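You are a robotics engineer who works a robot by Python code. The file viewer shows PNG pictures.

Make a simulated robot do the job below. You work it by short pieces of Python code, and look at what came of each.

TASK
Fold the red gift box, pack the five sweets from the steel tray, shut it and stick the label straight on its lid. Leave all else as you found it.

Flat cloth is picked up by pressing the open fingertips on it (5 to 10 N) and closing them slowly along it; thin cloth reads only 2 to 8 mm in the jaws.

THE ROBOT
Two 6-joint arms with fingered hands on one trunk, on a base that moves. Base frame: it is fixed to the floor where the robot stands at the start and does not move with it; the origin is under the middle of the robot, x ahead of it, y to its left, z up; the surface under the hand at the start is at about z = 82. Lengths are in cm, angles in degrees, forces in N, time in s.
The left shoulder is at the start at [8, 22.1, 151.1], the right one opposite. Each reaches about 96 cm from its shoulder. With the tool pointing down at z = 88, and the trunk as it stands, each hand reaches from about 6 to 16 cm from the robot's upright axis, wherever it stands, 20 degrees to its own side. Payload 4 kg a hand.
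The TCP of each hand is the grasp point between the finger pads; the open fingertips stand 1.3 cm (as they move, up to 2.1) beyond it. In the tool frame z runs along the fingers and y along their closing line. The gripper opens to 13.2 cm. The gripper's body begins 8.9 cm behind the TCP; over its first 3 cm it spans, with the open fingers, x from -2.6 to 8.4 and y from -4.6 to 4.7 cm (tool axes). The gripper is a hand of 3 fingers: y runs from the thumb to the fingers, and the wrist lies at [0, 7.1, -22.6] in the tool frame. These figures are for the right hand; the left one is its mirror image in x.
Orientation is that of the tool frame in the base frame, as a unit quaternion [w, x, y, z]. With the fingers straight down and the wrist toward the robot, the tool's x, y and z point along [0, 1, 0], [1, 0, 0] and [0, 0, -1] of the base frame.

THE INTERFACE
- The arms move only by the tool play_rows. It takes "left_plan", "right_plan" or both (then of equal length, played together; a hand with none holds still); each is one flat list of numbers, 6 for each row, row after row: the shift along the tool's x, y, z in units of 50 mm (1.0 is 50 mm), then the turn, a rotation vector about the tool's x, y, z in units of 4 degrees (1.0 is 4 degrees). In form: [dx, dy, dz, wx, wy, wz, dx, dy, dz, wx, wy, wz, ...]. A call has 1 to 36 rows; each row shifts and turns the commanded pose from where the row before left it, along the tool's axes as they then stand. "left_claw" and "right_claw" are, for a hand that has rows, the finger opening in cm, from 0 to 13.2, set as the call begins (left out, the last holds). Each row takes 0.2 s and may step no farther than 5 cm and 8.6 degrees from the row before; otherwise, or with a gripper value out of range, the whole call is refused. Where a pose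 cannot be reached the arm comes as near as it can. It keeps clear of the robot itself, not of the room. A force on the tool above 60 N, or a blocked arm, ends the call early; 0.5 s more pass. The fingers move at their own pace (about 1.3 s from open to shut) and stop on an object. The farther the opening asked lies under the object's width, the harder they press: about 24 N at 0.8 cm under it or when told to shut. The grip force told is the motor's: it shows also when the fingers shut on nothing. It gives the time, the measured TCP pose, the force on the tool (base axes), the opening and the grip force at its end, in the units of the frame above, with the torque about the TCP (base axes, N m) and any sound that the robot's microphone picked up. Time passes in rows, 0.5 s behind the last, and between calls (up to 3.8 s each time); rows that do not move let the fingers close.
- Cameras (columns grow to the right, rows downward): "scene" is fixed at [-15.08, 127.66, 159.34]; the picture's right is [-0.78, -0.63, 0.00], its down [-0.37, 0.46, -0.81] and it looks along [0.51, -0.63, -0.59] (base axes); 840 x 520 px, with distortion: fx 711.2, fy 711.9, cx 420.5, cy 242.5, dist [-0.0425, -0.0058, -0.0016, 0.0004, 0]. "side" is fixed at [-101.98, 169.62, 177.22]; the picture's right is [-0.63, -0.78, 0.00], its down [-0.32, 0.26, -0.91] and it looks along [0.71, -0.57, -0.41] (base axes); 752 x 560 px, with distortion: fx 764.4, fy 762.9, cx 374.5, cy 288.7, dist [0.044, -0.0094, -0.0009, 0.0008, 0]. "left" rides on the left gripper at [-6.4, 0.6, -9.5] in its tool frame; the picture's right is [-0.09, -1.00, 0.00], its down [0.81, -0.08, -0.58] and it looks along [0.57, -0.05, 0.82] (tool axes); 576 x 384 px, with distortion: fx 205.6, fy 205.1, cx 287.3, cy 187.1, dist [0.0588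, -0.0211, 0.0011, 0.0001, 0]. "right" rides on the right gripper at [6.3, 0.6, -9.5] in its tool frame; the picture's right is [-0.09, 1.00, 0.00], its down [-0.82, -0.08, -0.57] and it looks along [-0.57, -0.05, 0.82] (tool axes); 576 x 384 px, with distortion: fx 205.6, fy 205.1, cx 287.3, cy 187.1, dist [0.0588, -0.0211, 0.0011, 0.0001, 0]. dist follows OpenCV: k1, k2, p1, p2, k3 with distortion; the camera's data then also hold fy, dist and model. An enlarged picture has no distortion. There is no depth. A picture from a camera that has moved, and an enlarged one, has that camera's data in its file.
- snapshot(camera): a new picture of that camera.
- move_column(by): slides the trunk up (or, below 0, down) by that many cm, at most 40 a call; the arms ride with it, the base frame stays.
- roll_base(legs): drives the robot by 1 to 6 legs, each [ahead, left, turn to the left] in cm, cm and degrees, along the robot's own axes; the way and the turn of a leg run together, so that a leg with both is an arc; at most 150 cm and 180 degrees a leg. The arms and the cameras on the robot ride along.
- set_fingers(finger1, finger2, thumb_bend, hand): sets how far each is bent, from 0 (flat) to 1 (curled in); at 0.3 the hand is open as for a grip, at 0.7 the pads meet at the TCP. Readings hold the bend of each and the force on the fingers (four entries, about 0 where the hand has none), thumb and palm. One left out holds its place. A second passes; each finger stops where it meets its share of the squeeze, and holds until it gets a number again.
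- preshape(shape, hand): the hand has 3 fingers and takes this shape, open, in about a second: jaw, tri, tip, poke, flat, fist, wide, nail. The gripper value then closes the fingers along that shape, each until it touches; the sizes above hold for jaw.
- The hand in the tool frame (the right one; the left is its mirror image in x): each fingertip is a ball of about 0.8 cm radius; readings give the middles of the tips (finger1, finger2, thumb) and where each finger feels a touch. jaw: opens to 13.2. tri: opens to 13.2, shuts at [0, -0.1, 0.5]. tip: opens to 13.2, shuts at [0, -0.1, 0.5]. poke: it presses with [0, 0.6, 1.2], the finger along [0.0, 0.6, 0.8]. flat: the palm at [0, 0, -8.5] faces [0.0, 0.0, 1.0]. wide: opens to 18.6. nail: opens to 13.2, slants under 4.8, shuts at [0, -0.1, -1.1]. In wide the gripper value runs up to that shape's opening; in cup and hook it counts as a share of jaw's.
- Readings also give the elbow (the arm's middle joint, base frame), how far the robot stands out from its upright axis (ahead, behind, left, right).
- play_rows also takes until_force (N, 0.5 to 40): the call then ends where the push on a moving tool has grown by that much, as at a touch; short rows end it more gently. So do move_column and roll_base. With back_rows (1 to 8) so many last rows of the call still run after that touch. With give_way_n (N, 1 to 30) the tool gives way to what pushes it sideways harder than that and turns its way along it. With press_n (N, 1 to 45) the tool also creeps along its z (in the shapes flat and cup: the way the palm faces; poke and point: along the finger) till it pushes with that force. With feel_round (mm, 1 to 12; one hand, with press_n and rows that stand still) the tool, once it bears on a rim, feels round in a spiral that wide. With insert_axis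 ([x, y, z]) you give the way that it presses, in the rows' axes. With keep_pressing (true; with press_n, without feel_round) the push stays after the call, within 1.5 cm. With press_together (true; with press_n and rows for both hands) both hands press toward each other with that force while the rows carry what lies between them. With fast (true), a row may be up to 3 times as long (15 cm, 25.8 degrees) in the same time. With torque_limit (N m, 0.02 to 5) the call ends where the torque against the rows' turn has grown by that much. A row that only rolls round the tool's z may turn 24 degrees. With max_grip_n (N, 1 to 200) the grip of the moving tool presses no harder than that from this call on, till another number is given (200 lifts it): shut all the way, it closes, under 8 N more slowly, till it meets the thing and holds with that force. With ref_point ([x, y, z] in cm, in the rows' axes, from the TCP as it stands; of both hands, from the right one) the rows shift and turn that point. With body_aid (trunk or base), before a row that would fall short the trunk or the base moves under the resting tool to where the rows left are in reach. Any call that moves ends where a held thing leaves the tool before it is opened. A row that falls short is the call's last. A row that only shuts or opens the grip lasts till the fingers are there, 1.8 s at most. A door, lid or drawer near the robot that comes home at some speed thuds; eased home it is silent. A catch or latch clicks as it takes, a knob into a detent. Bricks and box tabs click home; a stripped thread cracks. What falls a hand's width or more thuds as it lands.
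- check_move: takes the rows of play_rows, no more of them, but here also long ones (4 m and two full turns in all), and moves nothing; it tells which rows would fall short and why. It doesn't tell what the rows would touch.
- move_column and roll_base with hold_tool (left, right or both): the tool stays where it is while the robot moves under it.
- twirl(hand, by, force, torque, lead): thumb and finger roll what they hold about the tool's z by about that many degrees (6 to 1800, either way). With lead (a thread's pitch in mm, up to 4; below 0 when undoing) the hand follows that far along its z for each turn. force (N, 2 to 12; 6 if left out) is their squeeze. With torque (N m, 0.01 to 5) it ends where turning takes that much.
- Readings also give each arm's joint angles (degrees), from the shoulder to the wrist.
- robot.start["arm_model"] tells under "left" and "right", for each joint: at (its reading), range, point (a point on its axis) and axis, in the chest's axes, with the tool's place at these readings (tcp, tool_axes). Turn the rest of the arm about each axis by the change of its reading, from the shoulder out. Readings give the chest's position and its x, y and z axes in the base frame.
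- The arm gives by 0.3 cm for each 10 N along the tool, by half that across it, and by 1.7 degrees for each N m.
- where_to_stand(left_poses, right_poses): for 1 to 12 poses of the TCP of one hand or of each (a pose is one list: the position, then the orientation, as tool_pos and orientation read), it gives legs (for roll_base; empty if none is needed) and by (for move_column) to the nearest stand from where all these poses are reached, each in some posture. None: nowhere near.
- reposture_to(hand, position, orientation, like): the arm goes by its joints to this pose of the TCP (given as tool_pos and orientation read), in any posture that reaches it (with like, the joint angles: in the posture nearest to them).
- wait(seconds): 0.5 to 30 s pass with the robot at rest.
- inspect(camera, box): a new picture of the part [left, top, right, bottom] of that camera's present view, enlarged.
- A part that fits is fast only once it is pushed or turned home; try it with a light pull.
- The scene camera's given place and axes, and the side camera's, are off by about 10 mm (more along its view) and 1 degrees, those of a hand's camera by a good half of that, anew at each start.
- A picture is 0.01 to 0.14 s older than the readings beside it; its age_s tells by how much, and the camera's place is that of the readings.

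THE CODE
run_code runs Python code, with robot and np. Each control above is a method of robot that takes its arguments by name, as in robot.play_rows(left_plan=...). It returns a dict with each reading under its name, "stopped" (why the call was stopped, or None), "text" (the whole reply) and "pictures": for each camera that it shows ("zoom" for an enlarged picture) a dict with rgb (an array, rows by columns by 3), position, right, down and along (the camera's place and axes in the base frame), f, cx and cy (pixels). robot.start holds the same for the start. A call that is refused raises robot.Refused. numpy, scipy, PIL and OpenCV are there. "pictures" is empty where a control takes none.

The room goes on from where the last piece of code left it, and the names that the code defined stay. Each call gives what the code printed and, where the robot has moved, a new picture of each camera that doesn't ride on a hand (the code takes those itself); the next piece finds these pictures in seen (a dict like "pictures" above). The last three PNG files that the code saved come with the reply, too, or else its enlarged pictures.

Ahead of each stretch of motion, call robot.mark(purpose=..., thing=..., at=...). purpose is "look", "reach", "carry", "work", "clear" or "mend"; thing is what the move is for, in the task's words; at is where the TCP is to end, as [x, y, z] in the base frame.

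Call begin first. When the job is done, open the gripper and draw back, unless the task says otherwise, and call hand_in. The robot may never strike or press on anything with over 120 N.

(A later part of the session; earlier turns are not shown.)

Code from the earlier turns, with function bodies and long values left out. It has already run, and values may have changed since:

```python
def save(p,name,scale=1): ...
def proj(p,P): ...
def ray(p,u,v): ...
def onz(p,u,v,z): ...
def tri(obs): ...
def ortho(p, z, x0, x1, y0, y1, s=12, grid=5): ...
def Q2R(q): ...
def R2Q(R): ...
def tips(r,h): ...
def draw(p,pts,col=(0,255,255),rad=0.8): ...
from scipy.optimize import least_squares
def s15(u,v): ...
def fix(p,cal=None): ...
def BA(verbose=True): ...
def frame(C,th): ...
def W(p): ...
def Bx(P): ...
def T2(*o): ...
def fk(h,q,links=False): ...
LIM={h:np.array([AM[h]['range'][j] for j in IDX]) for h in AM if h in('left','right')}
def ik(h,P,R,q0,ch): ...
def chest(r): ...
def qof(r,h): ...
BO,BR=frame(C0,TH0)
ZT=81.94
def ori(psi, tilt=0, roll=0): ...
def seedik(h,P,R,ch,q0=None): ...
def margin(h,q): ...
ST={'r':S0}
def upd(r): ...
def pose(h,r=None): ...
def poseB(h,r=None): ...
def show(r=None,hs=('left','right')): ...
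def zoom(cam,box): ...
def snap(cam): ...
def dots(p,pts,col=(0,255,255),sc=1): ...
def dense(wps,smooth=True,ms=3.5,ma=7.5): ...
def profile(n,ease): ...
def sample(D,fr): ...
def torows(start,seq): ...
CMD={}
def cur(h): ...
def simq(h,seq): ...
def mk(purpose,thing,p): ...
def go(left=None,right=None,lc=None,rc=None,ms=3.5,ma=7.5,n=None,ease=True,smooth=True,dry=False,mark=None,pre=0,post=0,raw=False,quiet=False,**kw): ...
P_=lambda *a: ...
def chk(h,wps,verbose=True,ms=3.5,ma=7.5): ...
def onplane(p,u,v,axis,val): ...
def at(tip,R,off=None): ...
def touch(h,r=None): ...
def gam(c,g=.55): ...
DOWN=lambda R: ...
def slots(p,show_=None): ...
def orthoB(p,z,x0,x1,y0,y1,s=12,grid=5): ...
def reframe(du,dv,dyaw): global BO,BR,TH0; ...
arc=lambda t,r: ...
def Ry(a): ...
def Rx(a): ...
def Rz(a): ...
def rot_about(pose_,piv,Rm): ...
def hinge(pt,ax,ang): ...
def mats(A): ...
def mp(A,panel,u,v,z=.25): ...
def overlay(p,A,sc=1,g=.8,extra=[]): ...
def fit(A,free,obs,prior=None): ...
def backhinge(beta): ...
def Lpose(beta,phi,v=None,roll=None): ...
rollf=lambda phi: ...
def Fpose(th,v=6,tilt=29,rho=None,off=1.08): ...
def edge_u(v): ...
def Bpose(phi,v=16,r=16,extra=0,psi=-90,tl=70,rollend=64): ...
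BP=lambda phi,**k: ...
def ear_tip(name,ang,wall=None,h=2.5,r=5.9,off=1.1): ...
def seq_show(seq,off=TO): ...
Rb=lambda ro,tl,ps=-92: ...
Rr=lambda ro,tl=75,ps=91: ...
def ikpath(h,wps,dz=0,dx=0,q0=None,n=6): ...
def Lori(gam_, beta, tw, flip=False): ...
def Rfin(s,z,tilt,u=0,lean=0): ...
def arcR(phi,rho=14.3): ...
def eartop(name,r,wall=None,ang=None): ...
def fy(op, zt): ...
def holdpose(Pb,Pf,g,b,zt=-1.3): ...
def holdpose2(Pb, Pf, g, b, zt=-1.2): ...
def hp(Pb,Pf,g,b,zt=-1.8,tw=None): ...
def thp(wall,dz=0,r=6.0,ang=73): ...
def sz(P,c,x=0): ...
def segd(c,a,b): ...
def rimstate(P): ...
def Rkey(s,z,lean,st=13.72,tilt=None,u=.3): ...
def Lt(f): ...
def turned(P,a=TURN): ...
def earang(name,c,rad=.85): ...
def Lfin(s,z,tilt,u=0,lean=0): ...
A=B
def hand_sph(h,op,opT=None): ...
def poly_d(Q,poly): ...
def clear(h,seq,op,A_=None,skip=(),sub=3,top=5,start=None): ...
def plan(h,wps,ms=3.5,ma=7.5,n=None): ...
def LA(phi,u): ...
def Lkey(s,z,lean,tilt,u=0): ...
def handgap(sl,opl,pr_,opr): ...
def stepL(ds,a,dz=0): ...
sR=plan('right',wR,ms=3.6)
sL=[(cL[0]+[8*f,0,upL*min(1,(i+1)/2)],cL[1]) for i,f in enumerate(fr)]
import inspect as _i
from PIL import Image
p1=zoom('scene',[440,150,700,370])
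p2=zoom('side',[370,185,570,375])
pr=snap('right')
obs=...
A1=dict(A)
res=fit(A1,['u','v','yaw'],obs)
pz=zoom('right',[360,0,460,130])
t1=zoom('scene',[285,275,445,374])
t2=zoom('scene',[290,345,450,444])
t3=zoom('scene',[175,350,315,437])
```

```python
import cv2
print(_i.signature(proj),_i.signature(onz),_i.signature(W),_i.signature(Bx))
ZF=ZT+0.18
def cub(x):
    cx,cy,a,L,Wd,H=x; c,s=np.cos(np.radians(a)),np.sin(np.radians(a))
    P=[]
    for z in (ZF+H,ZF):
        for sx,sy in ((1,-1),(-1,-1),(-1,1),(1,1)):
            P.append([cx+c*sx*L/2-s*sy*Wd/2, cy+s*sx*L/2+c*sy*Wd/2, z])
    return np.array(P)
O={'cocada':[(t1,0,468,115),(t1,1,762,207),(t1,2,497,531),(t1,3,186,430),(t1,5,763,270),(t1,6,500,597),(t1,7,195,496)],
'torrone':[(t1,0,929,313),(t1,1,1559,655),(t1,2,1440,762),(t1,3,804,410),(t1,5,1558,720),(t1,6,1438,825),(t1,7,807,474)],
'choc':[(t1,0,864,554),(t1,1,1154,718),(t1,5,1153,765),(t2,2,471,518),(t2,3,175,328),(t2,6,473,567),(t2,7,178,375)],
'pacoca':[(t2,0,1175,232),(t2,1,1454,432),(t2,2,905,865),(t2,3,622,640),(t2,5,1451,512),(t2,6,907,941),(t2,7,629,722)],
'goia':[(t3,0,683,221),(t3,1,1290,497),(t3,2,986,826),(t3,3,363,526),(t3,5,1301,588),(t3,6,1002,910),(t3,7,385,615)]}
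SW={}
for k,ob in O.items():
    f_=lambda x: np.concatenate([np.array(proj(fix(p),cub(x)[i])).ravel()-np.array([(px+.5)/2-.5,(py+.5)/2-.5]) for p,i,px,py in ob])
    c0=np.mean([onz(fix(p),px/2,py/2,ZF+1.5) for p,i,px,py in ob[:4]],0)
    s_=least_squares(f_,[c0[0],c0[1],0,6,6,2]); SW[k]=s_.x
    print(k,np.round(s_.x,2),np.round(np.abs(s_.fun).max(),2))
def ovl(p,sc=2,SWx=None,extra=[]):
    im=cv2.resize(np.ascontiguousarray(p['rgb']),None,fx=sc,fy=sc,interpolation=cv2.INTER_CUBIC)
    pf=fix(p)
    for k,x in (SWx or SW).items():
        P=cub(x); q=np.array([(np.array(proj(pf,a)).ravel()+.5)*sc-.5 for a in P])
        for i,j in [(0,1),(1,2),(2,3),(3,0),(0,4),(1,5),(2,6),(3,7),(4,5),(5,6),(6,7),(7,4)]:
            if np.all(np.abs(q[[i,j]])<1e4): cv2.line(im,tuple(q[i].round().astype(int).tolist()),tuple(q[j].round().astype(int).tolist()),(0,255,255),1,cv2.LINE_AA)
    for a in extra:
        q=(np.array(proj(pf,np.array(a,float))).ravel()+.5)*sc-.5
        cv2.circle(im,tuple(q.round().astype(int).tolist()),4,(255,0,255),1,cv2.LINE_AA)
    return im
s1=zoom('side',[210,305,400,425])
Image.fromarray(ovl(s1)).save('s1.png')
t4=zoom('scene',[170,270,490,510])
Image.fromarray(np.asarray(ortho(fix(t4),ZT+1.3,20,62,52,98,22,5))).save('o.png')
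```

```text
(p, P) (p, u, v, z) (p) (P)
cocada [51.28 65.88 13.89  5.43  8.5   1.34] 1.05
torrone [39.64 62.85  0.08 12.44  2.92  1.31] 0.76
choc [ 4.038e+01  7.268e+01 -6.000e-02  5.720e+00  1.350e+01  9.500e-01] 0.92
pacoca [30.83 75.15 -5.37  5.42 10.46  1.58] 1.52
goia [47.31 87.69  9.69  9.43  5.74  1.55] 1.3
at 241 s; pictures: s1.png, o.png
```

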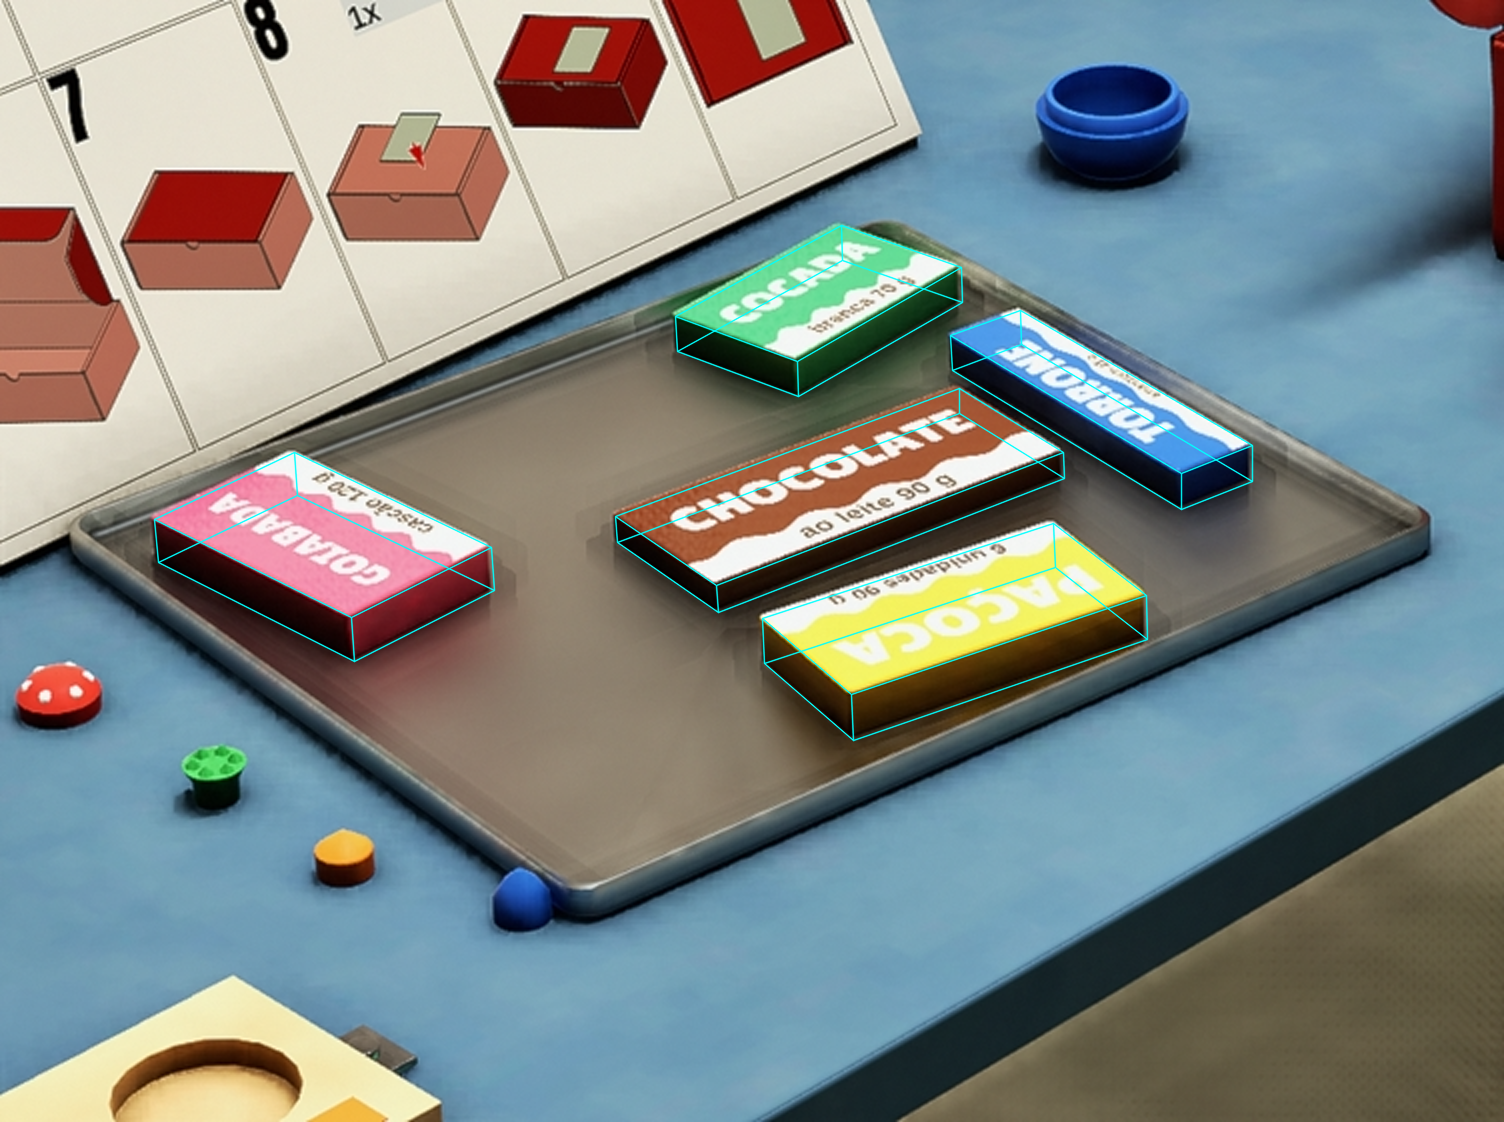

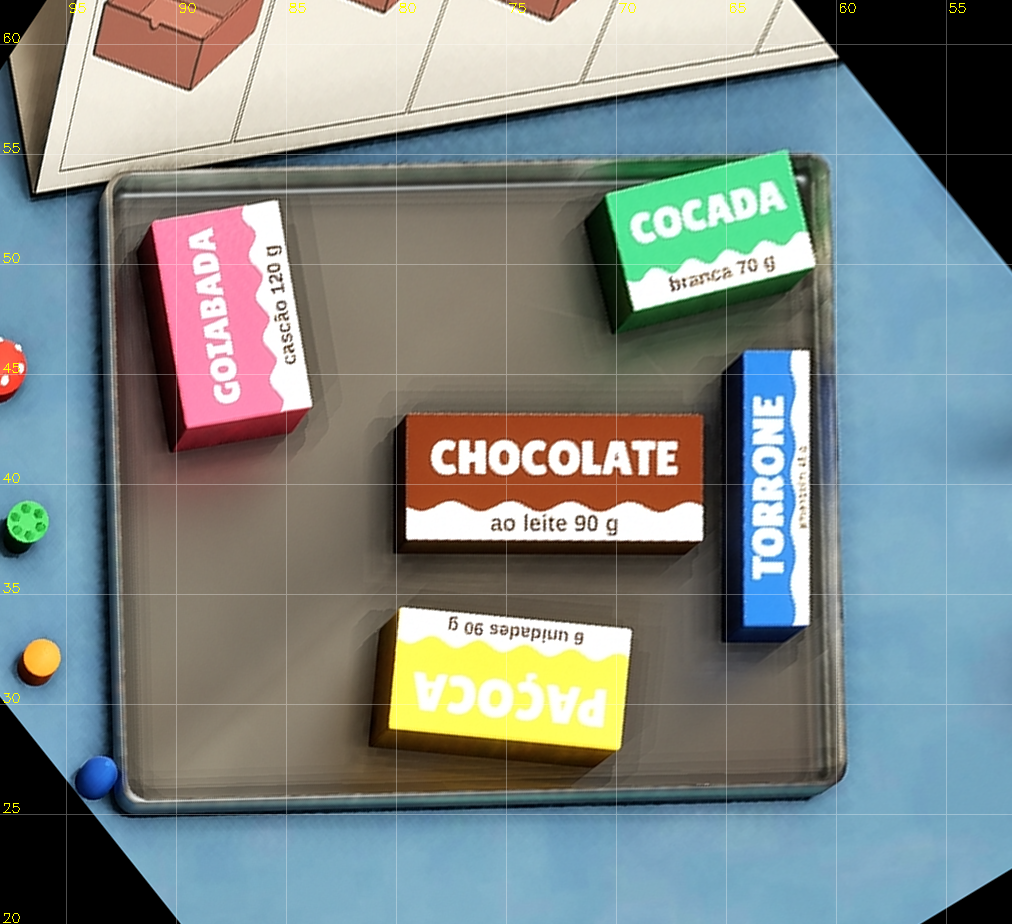

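```python
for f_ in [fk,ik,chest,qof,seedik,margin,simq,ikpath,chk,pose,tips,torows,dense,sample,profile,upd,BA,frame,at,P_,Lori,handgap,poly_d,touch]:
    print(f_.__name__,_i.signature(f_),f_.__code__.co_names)
r=ST['r']; print([k for k in r.keys()]); print(r['text'])
print(BA() if BA.__code__.co_argcount==0 else '')
print(np.round(ori(0),2),np.round(ori(-90),2))
print(hand_sph('left',6.0))
```

```text
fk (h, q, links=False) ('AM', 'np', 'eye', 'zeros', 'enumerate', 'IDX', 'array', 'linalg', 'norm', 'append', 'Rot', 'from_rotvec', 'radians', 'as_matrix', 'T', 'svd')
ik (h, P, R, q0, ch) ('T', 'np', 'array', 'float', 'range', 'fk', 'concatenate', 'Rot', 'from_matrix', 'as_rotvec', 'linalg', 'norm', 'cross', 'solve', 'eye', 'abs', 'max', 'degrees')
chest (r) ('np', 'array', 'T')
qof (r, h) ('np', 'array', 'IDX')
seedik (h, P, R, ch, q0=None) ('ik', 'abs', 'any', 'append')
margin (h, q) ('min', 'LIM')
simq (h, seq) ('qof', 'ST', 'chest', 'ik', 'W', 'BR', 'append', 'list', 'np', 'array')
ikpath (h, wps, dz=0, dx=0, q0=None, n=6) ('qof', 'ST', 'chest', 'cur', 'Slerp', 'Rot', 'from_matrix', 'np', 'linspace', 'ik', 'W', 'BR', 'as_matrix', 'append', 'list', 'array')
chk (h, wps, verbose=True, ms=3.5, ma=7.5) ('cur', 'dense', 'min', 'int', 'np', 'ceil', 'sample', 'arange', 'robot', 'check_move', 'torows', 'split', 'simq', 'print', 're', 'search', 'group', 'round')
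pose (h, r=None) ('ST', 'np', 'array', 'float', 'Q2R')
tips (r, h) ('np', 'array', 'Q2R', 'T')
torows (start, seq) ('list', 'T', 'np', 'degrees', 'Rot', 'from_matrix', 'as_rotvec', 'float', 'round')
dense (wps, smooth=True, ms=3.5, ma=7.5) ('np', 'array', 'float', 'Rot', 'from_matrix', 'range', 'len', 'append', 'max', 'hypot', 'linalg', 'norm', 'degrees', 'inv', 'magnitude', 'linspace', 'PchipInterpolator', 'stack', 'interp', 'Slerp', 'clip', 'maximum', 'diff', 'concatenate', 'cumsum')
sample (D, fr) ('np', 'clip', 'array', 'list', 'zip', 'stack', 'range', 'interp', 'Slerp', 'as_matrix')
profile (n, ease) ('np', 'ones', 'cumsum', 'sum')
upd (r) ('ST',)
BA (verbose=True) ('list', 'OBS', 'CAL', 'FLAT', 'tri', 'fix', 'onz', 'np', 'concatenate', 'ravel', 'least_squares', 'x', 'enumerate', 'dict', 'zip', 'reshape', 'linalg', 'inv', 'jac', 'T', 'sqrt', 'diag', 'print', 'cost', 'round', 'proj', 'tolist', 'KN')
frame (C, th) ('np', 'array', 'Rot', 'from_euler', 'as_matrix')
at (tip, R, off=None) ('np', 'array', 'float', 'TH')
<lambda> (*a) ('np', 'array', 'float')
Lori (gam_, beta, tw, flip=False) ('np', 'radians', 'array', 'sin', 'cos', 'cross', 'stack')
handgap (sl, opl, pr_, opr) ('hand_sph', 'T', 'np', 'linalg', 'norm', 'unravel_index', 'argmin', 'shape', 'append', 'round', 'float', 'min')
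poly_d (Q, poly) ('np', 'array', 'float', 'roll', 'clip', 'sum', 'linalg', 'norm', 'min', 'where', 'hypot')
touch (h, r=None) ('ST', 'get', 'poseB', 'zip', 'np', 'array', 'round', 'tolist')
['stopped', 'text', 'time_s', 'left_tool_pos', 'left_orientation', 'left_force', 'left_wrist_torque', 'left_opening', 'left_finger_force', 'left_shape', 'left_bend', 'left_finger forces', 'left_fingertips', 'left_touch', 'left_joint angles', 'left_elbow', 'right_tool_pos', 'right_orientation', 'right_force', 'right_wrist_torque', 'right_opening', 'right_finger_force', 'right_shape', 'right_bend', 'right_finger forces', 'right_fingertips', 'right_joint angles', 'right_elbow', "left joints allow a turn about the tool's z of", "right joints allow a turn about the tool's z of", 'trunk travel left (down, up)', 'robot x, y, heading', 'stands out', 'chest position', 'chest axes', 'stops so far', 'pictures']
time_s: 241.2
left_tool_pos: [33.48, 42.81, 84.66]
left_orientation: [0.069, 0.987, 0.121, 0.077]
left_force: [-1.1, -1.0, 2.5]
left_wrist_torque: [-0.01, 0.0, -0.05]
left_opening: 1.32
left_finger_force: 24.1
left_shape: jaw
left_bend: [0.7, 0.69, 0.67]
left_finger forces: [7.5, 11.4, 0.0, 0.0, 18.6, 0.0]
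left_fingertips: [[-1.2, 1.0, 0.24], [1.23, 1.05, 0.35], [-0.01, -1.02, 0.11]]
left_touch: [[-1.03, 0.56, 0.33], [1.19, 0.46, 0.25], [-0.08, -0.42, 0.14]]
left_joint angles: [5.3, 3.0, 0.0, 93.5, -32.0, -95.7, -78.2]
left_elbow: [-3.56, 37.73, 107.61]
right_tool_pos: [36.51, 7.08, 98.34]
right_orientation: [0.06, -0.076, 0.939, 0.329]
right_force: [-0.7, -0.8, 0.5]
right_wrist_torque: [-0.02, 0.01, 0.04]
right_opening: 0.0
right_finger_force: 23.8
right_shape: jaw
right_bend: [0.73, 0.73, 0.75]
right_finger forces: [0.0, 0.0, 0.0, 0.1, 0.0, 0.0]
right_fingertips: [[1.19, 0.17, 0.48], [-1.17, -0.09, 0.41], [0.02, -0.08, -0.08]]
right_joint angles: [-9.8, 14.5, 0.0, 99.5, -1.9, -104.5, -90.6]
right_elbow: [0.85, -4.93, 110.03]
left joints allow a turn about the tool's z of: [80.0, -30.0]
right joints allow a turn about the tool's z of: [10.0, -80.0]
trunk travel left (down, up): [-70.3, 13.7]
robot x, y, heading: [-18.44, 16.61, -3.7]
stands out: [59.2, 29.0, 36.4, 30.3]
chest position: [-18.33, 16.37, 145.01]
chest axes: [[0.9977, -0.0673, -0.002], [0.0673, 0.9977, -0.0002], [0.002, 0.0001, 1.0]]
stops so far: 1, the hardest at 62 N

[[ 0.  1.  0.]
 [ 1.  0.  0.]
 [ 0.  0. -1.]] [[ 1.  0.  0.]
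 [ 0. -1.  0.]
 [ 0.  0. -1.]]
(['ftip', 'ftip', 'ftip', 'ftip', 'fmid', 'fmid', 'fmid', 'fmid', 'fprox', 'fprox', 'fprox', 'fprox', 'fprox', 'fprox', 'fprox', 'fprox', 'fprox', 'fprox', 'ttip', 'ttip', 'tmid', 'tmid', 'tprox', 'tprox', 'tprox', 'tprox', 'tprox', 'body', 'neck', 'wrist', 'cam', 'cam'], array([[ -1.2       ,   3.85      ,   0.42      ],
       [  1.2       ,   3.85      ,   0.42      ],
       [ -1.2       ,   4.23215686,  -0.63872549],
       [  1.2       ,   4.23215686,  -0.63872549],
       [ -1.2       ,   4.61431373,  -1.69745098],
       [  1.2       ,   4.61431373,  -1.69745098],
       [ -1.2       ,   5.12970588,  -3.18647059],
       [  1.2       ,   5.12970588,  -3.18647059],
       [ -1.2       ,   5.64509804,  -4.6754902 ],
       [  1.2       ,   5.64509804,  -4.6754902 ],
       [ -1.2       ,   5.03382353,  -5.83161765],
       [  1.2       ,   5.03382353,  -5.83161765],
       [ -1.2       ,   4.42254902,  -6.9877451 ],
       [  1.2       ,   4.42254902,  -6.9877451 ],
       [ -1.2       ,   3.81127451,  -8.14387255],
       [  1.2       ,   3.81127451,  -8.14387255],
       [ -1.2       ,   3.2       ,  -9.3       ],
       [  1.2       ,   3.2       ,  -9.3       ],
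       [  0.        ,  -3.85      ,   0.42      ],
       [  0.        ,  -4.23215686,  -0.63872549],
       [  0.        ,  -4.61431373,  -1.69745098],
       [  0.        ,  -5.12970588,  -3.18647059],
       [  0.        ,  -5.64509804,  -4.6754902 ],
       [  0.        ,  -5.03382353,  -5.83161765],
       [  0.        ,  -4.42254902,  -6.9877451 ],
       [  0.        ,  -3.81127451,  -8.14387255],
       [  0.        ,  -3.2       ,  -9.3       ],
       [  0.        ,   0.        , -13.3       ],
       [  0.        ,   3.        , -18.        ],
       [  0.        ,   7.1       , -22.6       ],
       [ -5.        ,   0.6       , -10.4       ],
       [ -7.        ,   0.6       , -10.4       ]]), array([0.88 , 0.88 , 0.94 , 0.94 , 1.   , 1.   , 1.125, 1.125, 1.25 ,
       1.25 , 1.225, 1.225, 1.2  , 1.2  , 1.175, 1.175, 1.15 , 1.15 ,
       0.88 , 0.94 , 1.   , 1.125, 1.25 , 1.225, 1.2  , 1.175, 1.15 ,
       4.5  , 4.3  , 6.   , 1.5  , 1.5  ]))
at 241 s; pictures: none, as the robot has not moved
```

```python
print(chest(ST['r']), LIM, ik('left',*pose('left'),qof(ST['r'],'left'),chest(ST['r'])))
HB=np.degrees(np.arctan2(BR[1,0],BR[0,0])); print(HB)
def chs(x,y,th,z): 
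    return (np.array([x+0.11,y-0.24,z]), Rz(th))
print(np.round(Rz(10),2))
picks=[((41.0,69.2),7.3),((31.2,70.4),2),((52.7,63.8),21.3),((41.5,59.3),-82.5),((45.9,85.0),-73)]
PP=[(np.array([x,y,ZT+dz]),ori(a)) for (x,y),a in picks for dz in (1.4,14)]
PP+=[(W([1.5,v,z]),BR@ori(-90)) for v in (4.4,-4.4) for z in (1.5,14)]
q00=qof(ST['r'],'left')
out=[]
for x in (-14,-10,-6,-2):
  for y in (22,28,34,40):
    for th in (0,8,16):
      for z in (141,145,149,153):
        ch=chs(x,y,th,z); m=[];
        for P,R in PP:
            q,e=ik('left',P,R,np.array([20,10,80,0,-95,-40.]),ch)[:2]
            m.append(-99 if np.max(np.abs(e))>0.05 else min(margin('left',q), q[1]+20, q[2]-25))
        out.append((round(float(min(m)),1),x,y,th,z,int(np.argmin(m))))
out.sort(reverse=True); print(out[:30])
```

```text
(array([-18.33,  16.37, 145.01]), array([[ 9.977e-01,  6.730e-02,  2.000e-03],
       [-6.730e-02,  9.977e-01,  1.000e-04],
       [-2.000e-03, -2.000e-04,  1.000e+00]])) {'left': array([[-107.,  107.],
       [ -66.,  124.],
       [   2.,  147.],
       [-164.,  164.],
       [-115.,  115.],
       [-172.,  172.]]), 'right': array([[-107.,  107.],
       [ -66.,  124.],
       [   2.,  147.],
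       [-164.,  164.],
       [-115.,  115.],
       [-172.,  172.]])} (array([  5.23036266,   3.64049792,  92.52445864, -31.96899144,
       -95.57422616, -77.98803511]), np.float64(0.0030990761501840302))
13.431585324491712
[[ 0.98 -0.17  0.  ]
 [ 0.17  0.98  0.  ]
 [ 0.    0.    1.  ]]
[(-24.9, -2, 40, 0, 153, 3), (-26.3, -2, 28, 0, 149, 1), (-28.0, -2, 22, 0, 145, 1), (-29.1, -2, 34, 8, 149, 3), (-29.3, -2, 34, 0, 149, 1), (-30.5, -6, 28, 0, 145, 1), (-31.5, -2, 40, 0, 149, 3), (-31.5, -2, 28, 8, 145, 1), (-31.5, -6, 40, 0, 149, 3), (-31.8, -6, 22, 0, 141, 1), (-31.9, -2, 40, 8, 149, 3), (-32.2, -2, 28, 0, 145, 1), (-32.9, -2, 22, 8, 141, 1), (-33.3, -2, 22, 0, 141, 1), (-34.6, -6, 34, 0, 145, 3), (-35.2, -2, 34, 8, 145, 3), (-35.5, -2, 34, 0, 145, 1), (-36.2, -6, 28, 0, 141, 1), (-36.3, -6, 28, 8, 141, 3), (-36.7, -2, 28, 16, 141, 3), (-37.2, -2, 28, 8, 141, 1), (-37.9, -2, 28, 0, 141, 1), (-38.0, -2, 40, 0, 145, 3), (-38.0, -6, 40, 0, 145, 3), (-38.1, -2, 40, 16, 145, 3), (-38.4, -2, 40, 8, 145, 3), (-39.9, -10, 34, 0, 141, 3), (-40.4, -6, 34, 0, 141, 3), (-40.7, -6, 34, 8, 141, 3), (-41.1, -2, 34, 16, 141, 3)]
at 241 s; pictures: none, as the robot has not moved
```

```python
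def qat(h,P,R,ch,q0=(20,10,80,0,-95,-40.)):
    q,e=ik(h,np.array(P,float),R,np.array(q0,float),ch)[:2]; return np.round(q).astype(int).tolist(),round(float(np.max(np.abs(e))),2)
for b in [(-6,26,8,145),(-6,34,8,145),(-2,34,0,149),(-8,34,8,141)]:
    ch=chs(*b); print(b)
    for (x,y),a in picks:
        s=''
        for aa in ([a,a-90,a-180] if a>-45 else [a]):
            s+=f' | {aa:.0f}: '+str(qat('left',[x,y,ZT+1.4],ori(aa),ch,(20,10,80,0,-95,aa-20)))
            if abs(aa+80)<30: s+=' up '+str(qat('left',[x,y,ZT+14],ori(aa),ch,(20,10,80,0,-95,aa-20)))
        print((x,y),s)
    for v in (4.4,-4.4):
        print('box',v,[qat('left',W([1.5,v,z]),BR@ori(-90),ch,(0,0,90,0,-95,-80)) for z in (1.5,14)])
```

```text
(-6, 26, 8, 145)
(41.0, 69.2)  | 7: ([16, 27, 57, -12, -122, -19], 0.0) | -83: ([10, 11, 79, -39, -84, -99], 0.0) up ([10, 13, 98, -40, -100, -112], 0.0) | -173: ([21, 4, 89, 17, -56, -207], 0.0)
(31.2, 70.4)  | 2: ([21, 11, 79, -21, -126, -34], 0.0) | -88: ([16, -3, 97, -37, -79, -110], 0.0) up ([16, -1, 115, -37, -96, -122], 0.0) | -178: ([32, -7, 101, 27, -63, -224], 0.0)
(52.7, 63.8)  | 21: ([8, 51, 16, 3, -105, 5], 2.45) | -69: ([1, 35, 43, -39, -89, -73], 0.0) up ([1, 32, 70, -41, -107, -88], 0.0) | -159: ([7, 18, 71, -5, -49, -172], 0.0)
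(41.5, 59.3)  | -82: ([-3, 9, 83, -40, -93, -89], 0.0) up ([-3, 11, 101, -43, -109, -103], 0.0)
(45.9, 85.0)  | -73: ([23, 36, 41, -41, -71, -93], 0.0) up ([23, 32, 69, -39, -90, -108], 0.0)
box 4.4 [([-35, 9, 83, -33, -117, -58], 0.0), ([-35, 11, 102, -41, -133, -73], 0.01)]
box -4.4 [([-43, 19, 69, -28, -117, -48], 0.0), ([-43, 20, 89, -37, -135, -62], 0.0)]
(-6, 34, 8, 145)
(41.0, 69.2)  | 7: ([7, 22, 65, -6, -126, -10], 0.0) | -83: ([-1, 9, 83, -40, -91, -91], 0.0) up ([0, 11, 102, -42, -107, -105], 0.0) | -173: ([10, -1, 95, 9, -55, -194], 0.0)
(31.2, 70.4)  | 2: ([12, 6, 86, -15, -130, -23], 0.0) | -88: ([4, -7, 101, -39, -87, -100], 0.0) up ([4, -4, 119, -40, -103, -114], 0.01) | -178: ([20, -14, 107, 20, -58, -211], 0.01)
(52.7, 63.8)  | 21: ([1, 48, 20, 8, -107, 12], 0.98) | -69: ([-7, 33, 46, -37, -95, -67], 0.0) up ([-7, 31, 72, -41, -113, -82], 0.0) | -159: ([-2, 15, 74, -13, -51, -160], 0.0)
(41.5, 59.3)  | -82: ([-14, 9, 82, -39, -100, -81], 0.0) up ([-13, 11, 101, -44, -115, -95], 0.0)
(45.9, 85.0)  | -73: ([16, 27, 57, -40, -81, -91], 0.0) up ([16, 26, 79, -40, -97, -105], 0.0)
box 4.4 [([-44, 16, 74, -28, -119, -48], 0.0), ([-44, 17, 93, -37, -136, -62], 0.0)]
box -4.4 [([-50, 29, 54, -24, -115, -39], 0.0), ([-50, 28, 76, -31, -135, -51], 0.01)]
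(-2, 34, 0, 149)
(41.0, 69.2)  | 7: ([19, 11, 73, -9, -123, -14], 0.0) | -83: ([10, -2, 88, -40, -86, -90], 0.0) up ([10, -1, 109, -41, -102, -104], 0.0) | -173: ([24, -10, 97, 14, -49, -202], 0.01)
(31.2, 70.4)  | 2: ([25, -3, 90, -17, -124, -28], 0.0) | -88: ([17, -17, 102, -40, -78, -99], 0.0) up ([17, -16, 123, -39, -94, -112], 0.0) | -178: ([38, -22, 106, 28, -54, -227], 0.0)
(52.7, 63.8)  | 21: ([11, 32, 42, 7, -113, 10], 0.0) | -69: ([2, 20, 60, -37, -95, -69], 0.0) up ([2, 18, 84, -41, -112, -83], 0.0) | -159: ([8, 5, 81, -12, -47, -162], 0.0)
(41.5, 59.3)  | -82: ([-5, -1, 88, -39, -96, -78], 0.0) up ([-5, -1, 109, -42, -112, -92], 0.01)
(45.9, 85.0)  | -73: ([28, 17, 65, -40, -77, -93], 0.0) up ([28, 16, 88, -39, -94, -107], 0.0)
box 4.4 [([-41, 7, 79, -25, -118, -41], 0.0), ([-41, 7, 100, -33, -136, -54], 0.0)]
box -4.4 [([-47, 19, 62, -21, -116, -33], 0.0), ([-47, 18, 85, -27, -136, -44], 0.0)]
(-8, 34, 8, 141)
(41.0, 69.2)  | 7: ([7, 24, 68, -6, -132, -10], 0.0) | -83: ([-1, 12, 86, -40, -96, -95], 0.0) up ([-1, 15, 102, -43, -111, -109], 0.0) | -173: ([10, 2, 98, 8, -61, -192], 0.0)
(31.2, 70.4)  | 2: ([11, 9, 89, -15, -136, -24], 0.0) | -88: ([3, -4, 104, -39, -92, -104], 0.0) up ([3, 1, 121, -42, -109, -118], 0.01) | -178: ([18, -11, 111, 17, -64, -207], 0.0)
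(52.7, 63.8)  | 21: ([1, 53, 16, 8, -109, 12], 0.55) | -69: ([-7, 36, 49, -37, -99, -71], 0.0) up ([-7, 35, 71, -42, -115, -85], 0.01) | -159: ([-3, 18, 77, -12, -57, -161], 0.0)
(41.5, 59.3)  | -82: ([-13, 12, 85, -40, -104, -85], 0.0) up ([-13, 16, 102, -45, -119, -100], 0.0)
(45.9, 85.0)  | -73: ([15, 29, 60, -40, -85, -94], 0.0) up ([15, 30, 79, -41, -101, -107], 0.0)
box 4.4 [([-43, 18, 77, -31, -123, -53], 0.0), ([-42, 21, 94, -41, -139, -68], 0.0)]
box -4.4 [([-49, 31, 58, -26, -120, -43], 0.0), ([-48, 32, 77, -34, -138, -56], 0.01)]
at 241 s; pictures: none, as the robot has not moved
```

```python
print(np.round(Rfin(0,0,0,0,10)[1],2), np.round(Lfin(0,0,0,0,10)[1],2), np.round(ori(-90,10,0),2), np.round(ori(-90,0,10),2))
def LO(psi,lean=0,tilt=0):
    # lean>0: fingertips ahead, wrist back (about the closing line)
    return ori(psi,tilt,0)@Ry(lean)
print(np.round(LO(-90,10),2))
def mg(P,R,ch,q0):
    q,e=ik('left',np.array(P,float),R,np.array(q0,float),ch)[:2]
    return -99 if np.max(np.abs(e))>0.05 else min(margin('left',q), q[1]+20, q[2]-25)
cen={'choc':(41.0,69.2,7.3),'pacoca':(31.2,70.4,2),'cocada':(52.7,63.8,21.3),'torrone':(41.5,59.3,7.5),'goia':(45.9,85.0,17)}
res={'B':[],'N':[]}
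for x in (-16,-12,-8,-4,0):
  for y in (4,10,16,22,28):
    for th in (0,8):
      for z in (137,141,145,149,153):
        ch=chs(x,y,th,z)
        mN=[mg([a,b,ZT+1.4],LO(c-90,8),ch,(20,10,80,-30,-95,-90)) for a,b,c in cen.values()]
        mB=[mg([a,b,ZT+1.4],ori(c,2),ch,(20,10,80,-10,-110,-20)) for a,b,c in list(cen.values())[:3]]+mN[3:]
        mP=[mg(W([2,v,zz]),BR@LO(-90,ln),ch,(0,10,80,-30,-95,-70)) for v,zz,ln in ((4,1.5,8),(-4,1.5,8),(-4,3,8),(0,13,15))]
        res['N'].append((round(float(min(mN+mP)),1),x,y,th,z,np.round(mN+mP).astype(int).tolist()))
        res['B'].append((round(float(min(mB+mP)),1),x,y,th,z,np.round(mB+mP).astype(int).tolist()))
for k in res:
    res[k].sort(reverse=True); print(k); [print(a) for a in res[k][:10]]
```

```text
[[-0.98  0.    0.17]
 [ 0.    1.   -0.  ]
 [-0.17  0.   -0.98]] [[ 0.98  0.    0.17]
 [ 0.   -1.    0.  ]
 [ 0.17  0.   -0.98]] [[ 1.    0.    0.  ]
 [ 0.   -0.98 -0.17]
 [ 0.    0.17 -0.98]] [[ 0.98  0.    0.17]
 [ 0.   -1.    0.  ]
 [ 0.17  0.   -0.98]]
[[ 0.98  0.    0.17]
 [ 0.   -1.    0.  ]
 [ 0.17  0.   -0.98]]
B
(-5.6, 0, 10, 0, 141, [-5, -3, -1, 19, 22, 4, 0, -2, -6])
(-7.1, 0, 4, 0, 137, [-4, -3, -7, 25, 6, 4, 2, 0, -2])
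(-8.5, 0, 16, 0, 145, [-4, -2, 1, 15, 29, 6, 0, -2, -8])
(-9.0, 0, 28, 0, 153, [2, 3, 6, 12, 33, 7, 6, 3, -9])
(-9.1, -4, 10, 0, 137, [-9, -9, -3, 25, 20, 5, -3, -5, -9])
(-9.8, 0, 22, 0, 149, [-2, 0, 5, 12, 33, 6, 1, -1, -10])
(-10.3, 0, 16, 8, 145, [-3, -3, -10, 18, 23, 7, 1, -1, -8])
(-10.4, 0, 10, 8, 137, [-10, -10, -4, 23, 26, 4, -5, -6, -10])
(-11.0, 0, 10, 0, 137, [-11, -8, -10, 20, 31, 4, -5, -7, -11])
(-11.0, -4, 16, 0, 141, [-9, -8, 0, 20, 29, 3, -4, -5, -11])
N
(-0.6, 0, 10, 0, 145, [28, 19, 38, 19, 8, 4, 5, 3, -1])
(-2.1, -4, 22, 0, 153, [24, 12, 20, 20, 4, 13, 10, 8, -2])
(-2.4, 0, 4, 0, 137, [35, 27, 33, 25, 6, 4, 2, 0, -2])
(-2.9, 0, 16, 8, 149, [26, 15, 31, 19, 8, 12, 6, 4, -3])
(-3.1, -8, 28, 0, 153, [27, 12, 6, 25, 5, 12, 13, 10, -3])
(-3.4, 0, 22, 8, 153, [22, 10, 24, 18, 12, 12, 9, 7, -3])
(-3.5, 0, 16, 0, 149, [22, 12, 38, 15, 17, 7, 5, 3, -4])
(-3.8, -4, 16, 0, 149, [28, 17, 27, 21, -4, 13, 7, 5, -2])
(-4.1, -4, 28, 8, 153, [25, 10, 12, 23, 13, 11, 12, 9, -4])
(-4.4, -4, 10, 0, 141, [32, 23, 34, 24, 7, 10, 2, 0, -4])
at 241 s; pictures: none, as the robot has not moved
```

```python
s2=zoom('side',[330,330,400,382]); t5=zoom('scene',[410,315,490,365])
def rimdots(h,inset=0):
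    C=np.array([(55.4,60.2),(55.1,93.1),(25.8,92.8),(26.3,59.6)])
    return C
Image.fromarray(ovl(s2)).save('s2.png'); Image.fromarray(ovl(t5)).save('t5.png')
```

```text
at 241 s; pictures: s2.png, t5.png
```

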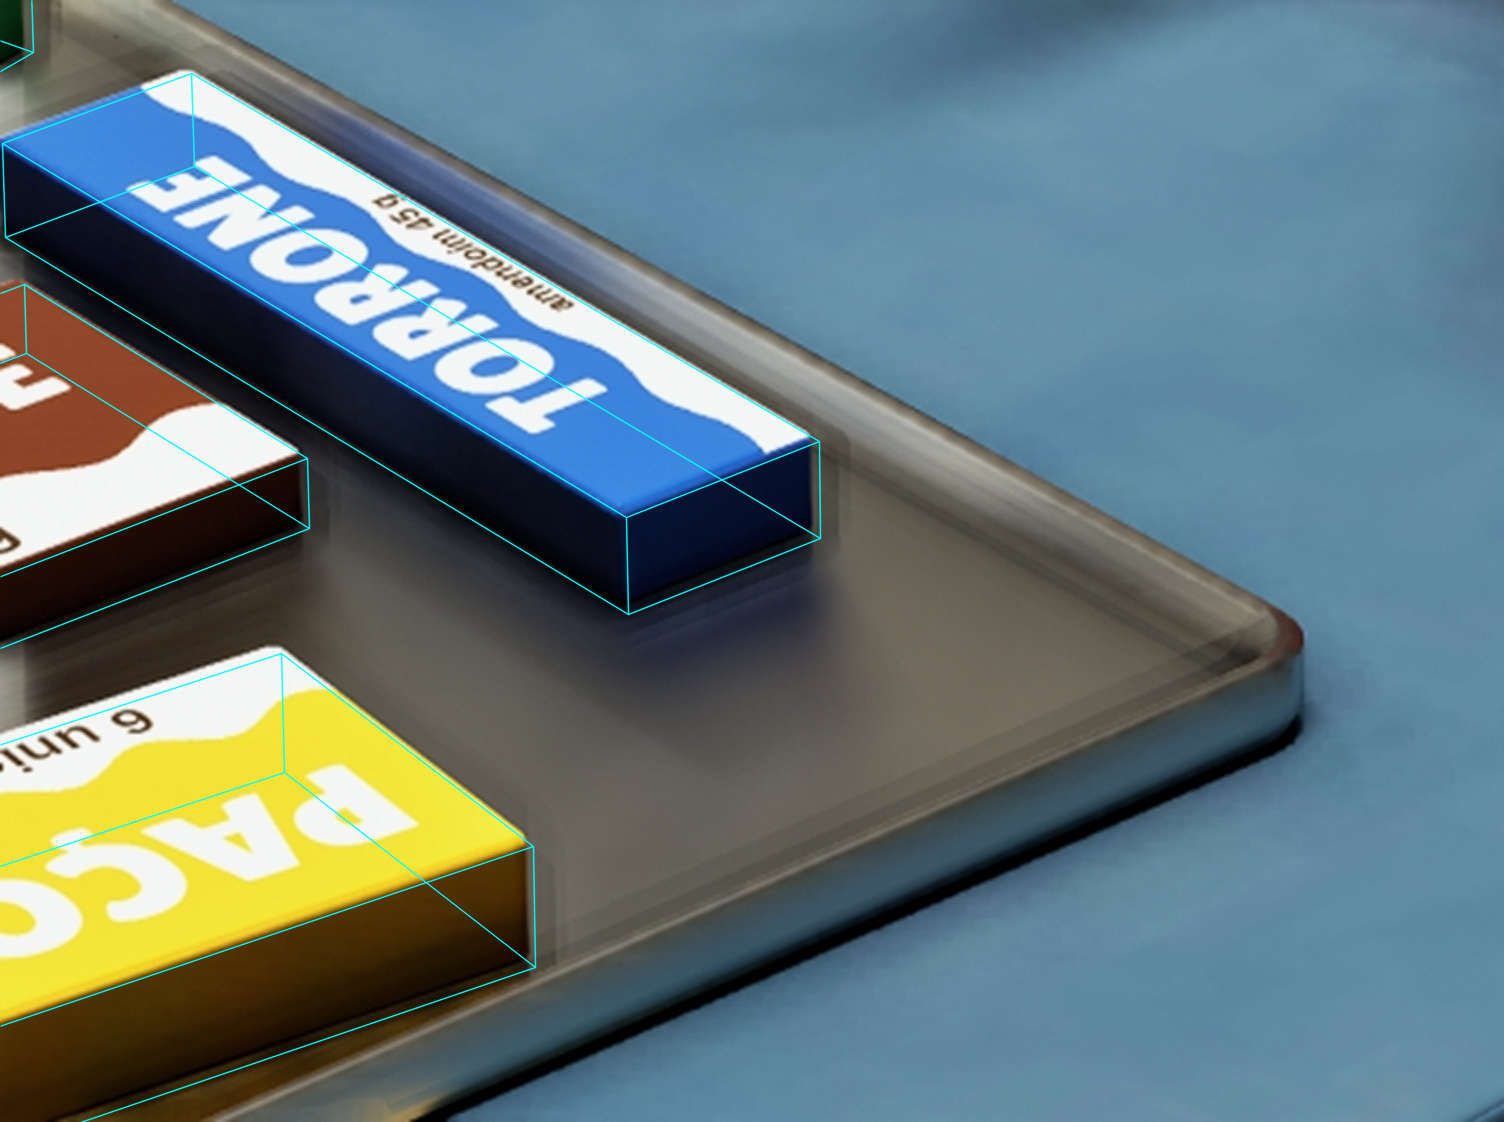

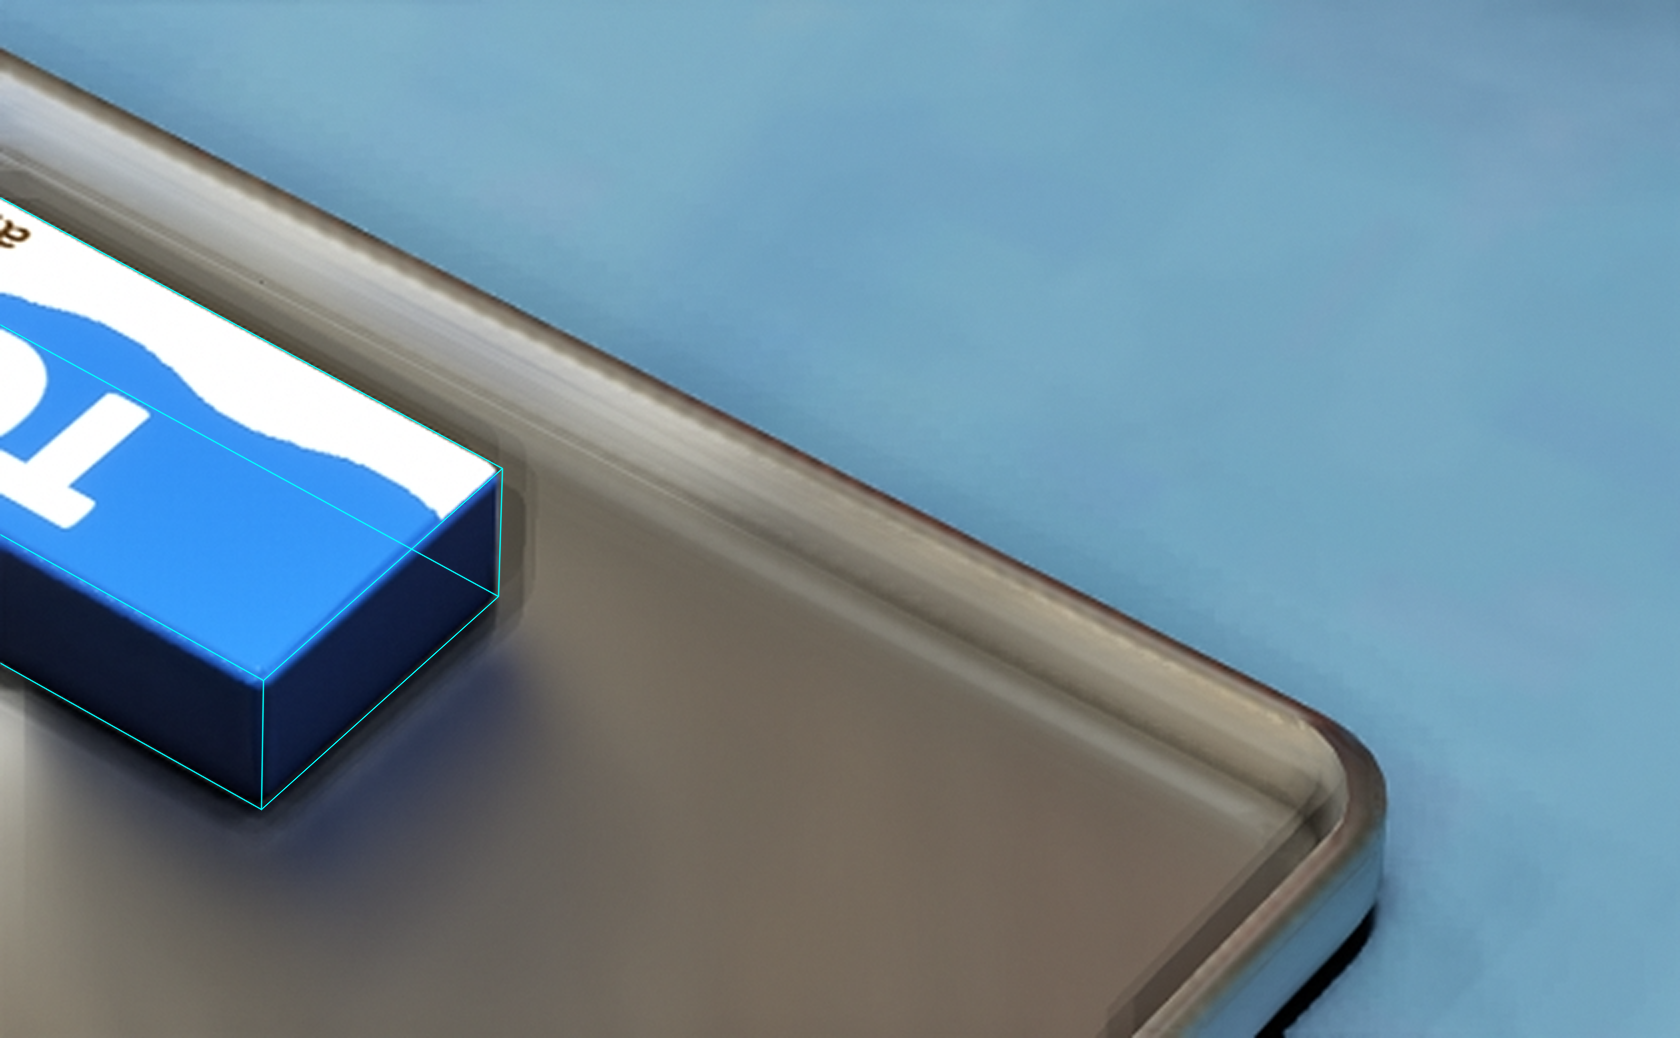

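```python
print('rim R outer/inner',onz(fix(t5),700/2,400/2,ZT+1.25),onz(fix(t5),700/2,425/2,ZT+1.3), onz(fix(t5),1250/2,683/2,ZT+1.25))
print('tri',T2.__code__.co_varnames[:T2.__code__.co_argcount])
def row(ch):
    mN=[mg([a,b,ZT+1.5],LO(c-90,8),ch,(20,10,80,-30,-95,-90)) for a,b,c in cen.values()]
    mP=[mg(W([u,v,zz]),BR@LO(-90,ln),ch,(0,10,80,-30,-95,-70)) for u,v,zz,ln in ((1.2,3.4,1.5,8),(-2.5,-3.4,1.5,8),(4,0.8,3,8),(-1.8,0.8,3,8),(4,0.8,4,8),(0,3,12,20),(0,-3,12,20))]
    return np.round(mN).astype(int).tolist(),np.round(mP).astype(int).tolist()
for b in [(-18.44,16.61,-3.7,z) for z in (131,137,141,145,149,153)]+[(-12,22,0,145),(-12,24,0,149),(-10,26,0,151),(-8,26,0,153),(-5,23.5,0,153),(-10,28,4,151)]:
    ch=chs(*b); print(b,row(ch),'R',qat('right',*pose('right'),ch,qof(ST['r'],'right')))
```

```text
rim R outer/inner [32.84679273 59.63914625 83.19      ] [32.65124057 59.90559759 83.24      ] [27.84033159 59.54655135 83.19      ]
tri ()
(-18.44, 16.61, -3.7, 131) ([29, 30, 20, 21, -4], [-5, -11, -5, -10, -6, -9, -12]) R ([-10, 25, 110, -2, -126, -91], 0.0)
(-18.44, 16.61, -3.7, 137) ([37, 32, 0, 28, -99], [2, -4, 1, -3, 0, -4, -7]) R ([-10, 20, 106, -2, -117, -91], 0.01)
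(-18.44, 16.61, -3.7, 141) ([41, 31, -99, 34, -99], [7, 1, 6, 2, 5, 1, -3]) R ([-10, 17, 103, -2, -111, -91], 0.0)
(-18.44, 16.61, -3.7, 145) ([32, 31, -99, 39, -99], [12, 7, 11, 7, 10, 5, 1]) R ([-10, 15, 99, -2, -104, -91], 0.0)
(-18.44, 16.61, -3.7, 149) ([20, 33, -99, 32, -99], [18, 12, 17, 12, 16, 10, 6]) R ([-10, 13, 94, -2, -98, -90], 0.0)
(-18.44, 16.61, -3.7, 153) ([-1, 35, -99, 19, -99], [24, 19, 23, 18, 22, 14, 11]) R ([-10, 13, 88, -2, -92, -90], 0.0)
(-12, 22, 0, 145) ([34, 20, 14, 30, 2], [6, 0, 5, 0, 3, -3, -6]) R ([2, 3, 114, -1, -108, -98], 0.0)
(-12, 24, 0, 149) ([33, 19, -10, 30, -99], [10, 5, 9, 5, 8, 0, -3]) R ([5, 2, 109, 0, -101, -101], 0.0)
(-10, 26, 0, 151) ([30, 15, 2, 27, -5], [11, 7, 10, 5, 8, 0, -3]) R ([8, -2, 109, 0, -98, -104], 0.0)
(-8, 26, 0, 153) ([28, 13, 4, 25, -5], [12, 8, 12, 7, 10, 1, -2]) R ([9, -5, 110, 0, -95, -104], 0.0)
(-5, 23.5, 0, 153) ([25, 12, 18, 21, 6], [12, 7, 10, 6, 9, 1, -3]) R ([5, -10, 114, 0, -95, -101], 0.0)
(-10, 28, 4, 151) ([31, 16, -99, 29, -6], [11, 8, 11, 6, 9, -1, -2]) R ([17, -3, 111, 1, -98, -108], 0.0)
at 241 s; pictures: none, as the robot has not moved
```

```python
o=fk('left',qof(ST['r'],'left'),links=True); print(len(o),[np.shape(a) for a in o])
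c0,Rc=chest(ST['r'])
for a in o[2:]:
    try: print(np.round(np.array(a)@Rc.T+c0,1))
    except Exception as e: print(e, a)
M=mats(A); print(type(M), list(M.keys()) if isinstance(M,dict) else '', M['lid'])
print(mp(A,'dustL',29,18.7), W(mp(A,'dustL',29,18.7)), W(mp(A,'tuck',39.1,10.4)))
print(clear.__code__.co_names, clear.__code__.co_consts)
```

```text
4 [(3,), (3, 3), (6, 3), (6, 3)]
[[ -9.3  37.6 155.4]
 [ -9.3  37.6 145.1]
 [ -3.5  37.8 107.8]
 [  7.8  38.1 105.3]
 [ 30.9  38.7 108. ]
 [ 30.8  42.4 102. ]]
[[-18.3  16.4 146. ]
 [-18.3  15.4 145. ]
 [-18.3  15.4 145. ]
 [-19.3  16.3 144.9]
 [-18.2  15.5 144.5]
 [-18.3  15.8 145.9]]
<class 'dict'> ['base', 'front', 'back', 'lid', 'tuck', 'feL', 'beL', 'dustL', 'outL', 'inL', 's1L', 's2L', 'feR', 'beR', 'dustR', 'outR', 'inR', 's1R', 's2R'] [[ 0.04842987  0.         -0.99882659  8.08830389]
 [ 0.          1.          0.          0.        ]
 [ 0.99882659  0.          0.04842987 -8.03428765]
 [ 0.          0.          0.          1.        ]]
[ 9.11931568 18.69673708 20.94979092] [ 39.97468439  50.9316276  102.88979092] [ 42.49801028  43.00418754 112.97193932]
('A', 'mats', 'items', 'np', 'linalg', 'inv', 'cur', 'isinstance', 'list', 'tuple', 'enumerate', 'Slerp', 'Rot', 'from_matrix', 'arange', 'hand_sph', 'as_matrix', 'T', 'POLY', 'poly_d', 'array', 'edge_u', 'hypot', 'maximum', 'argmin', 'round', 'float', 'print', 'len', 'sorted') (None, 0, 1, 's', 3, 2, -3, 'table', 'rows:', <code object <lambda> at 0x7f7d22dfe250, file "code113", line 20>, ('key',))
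at 241 s; pictures: none, as the robot has not moved
```

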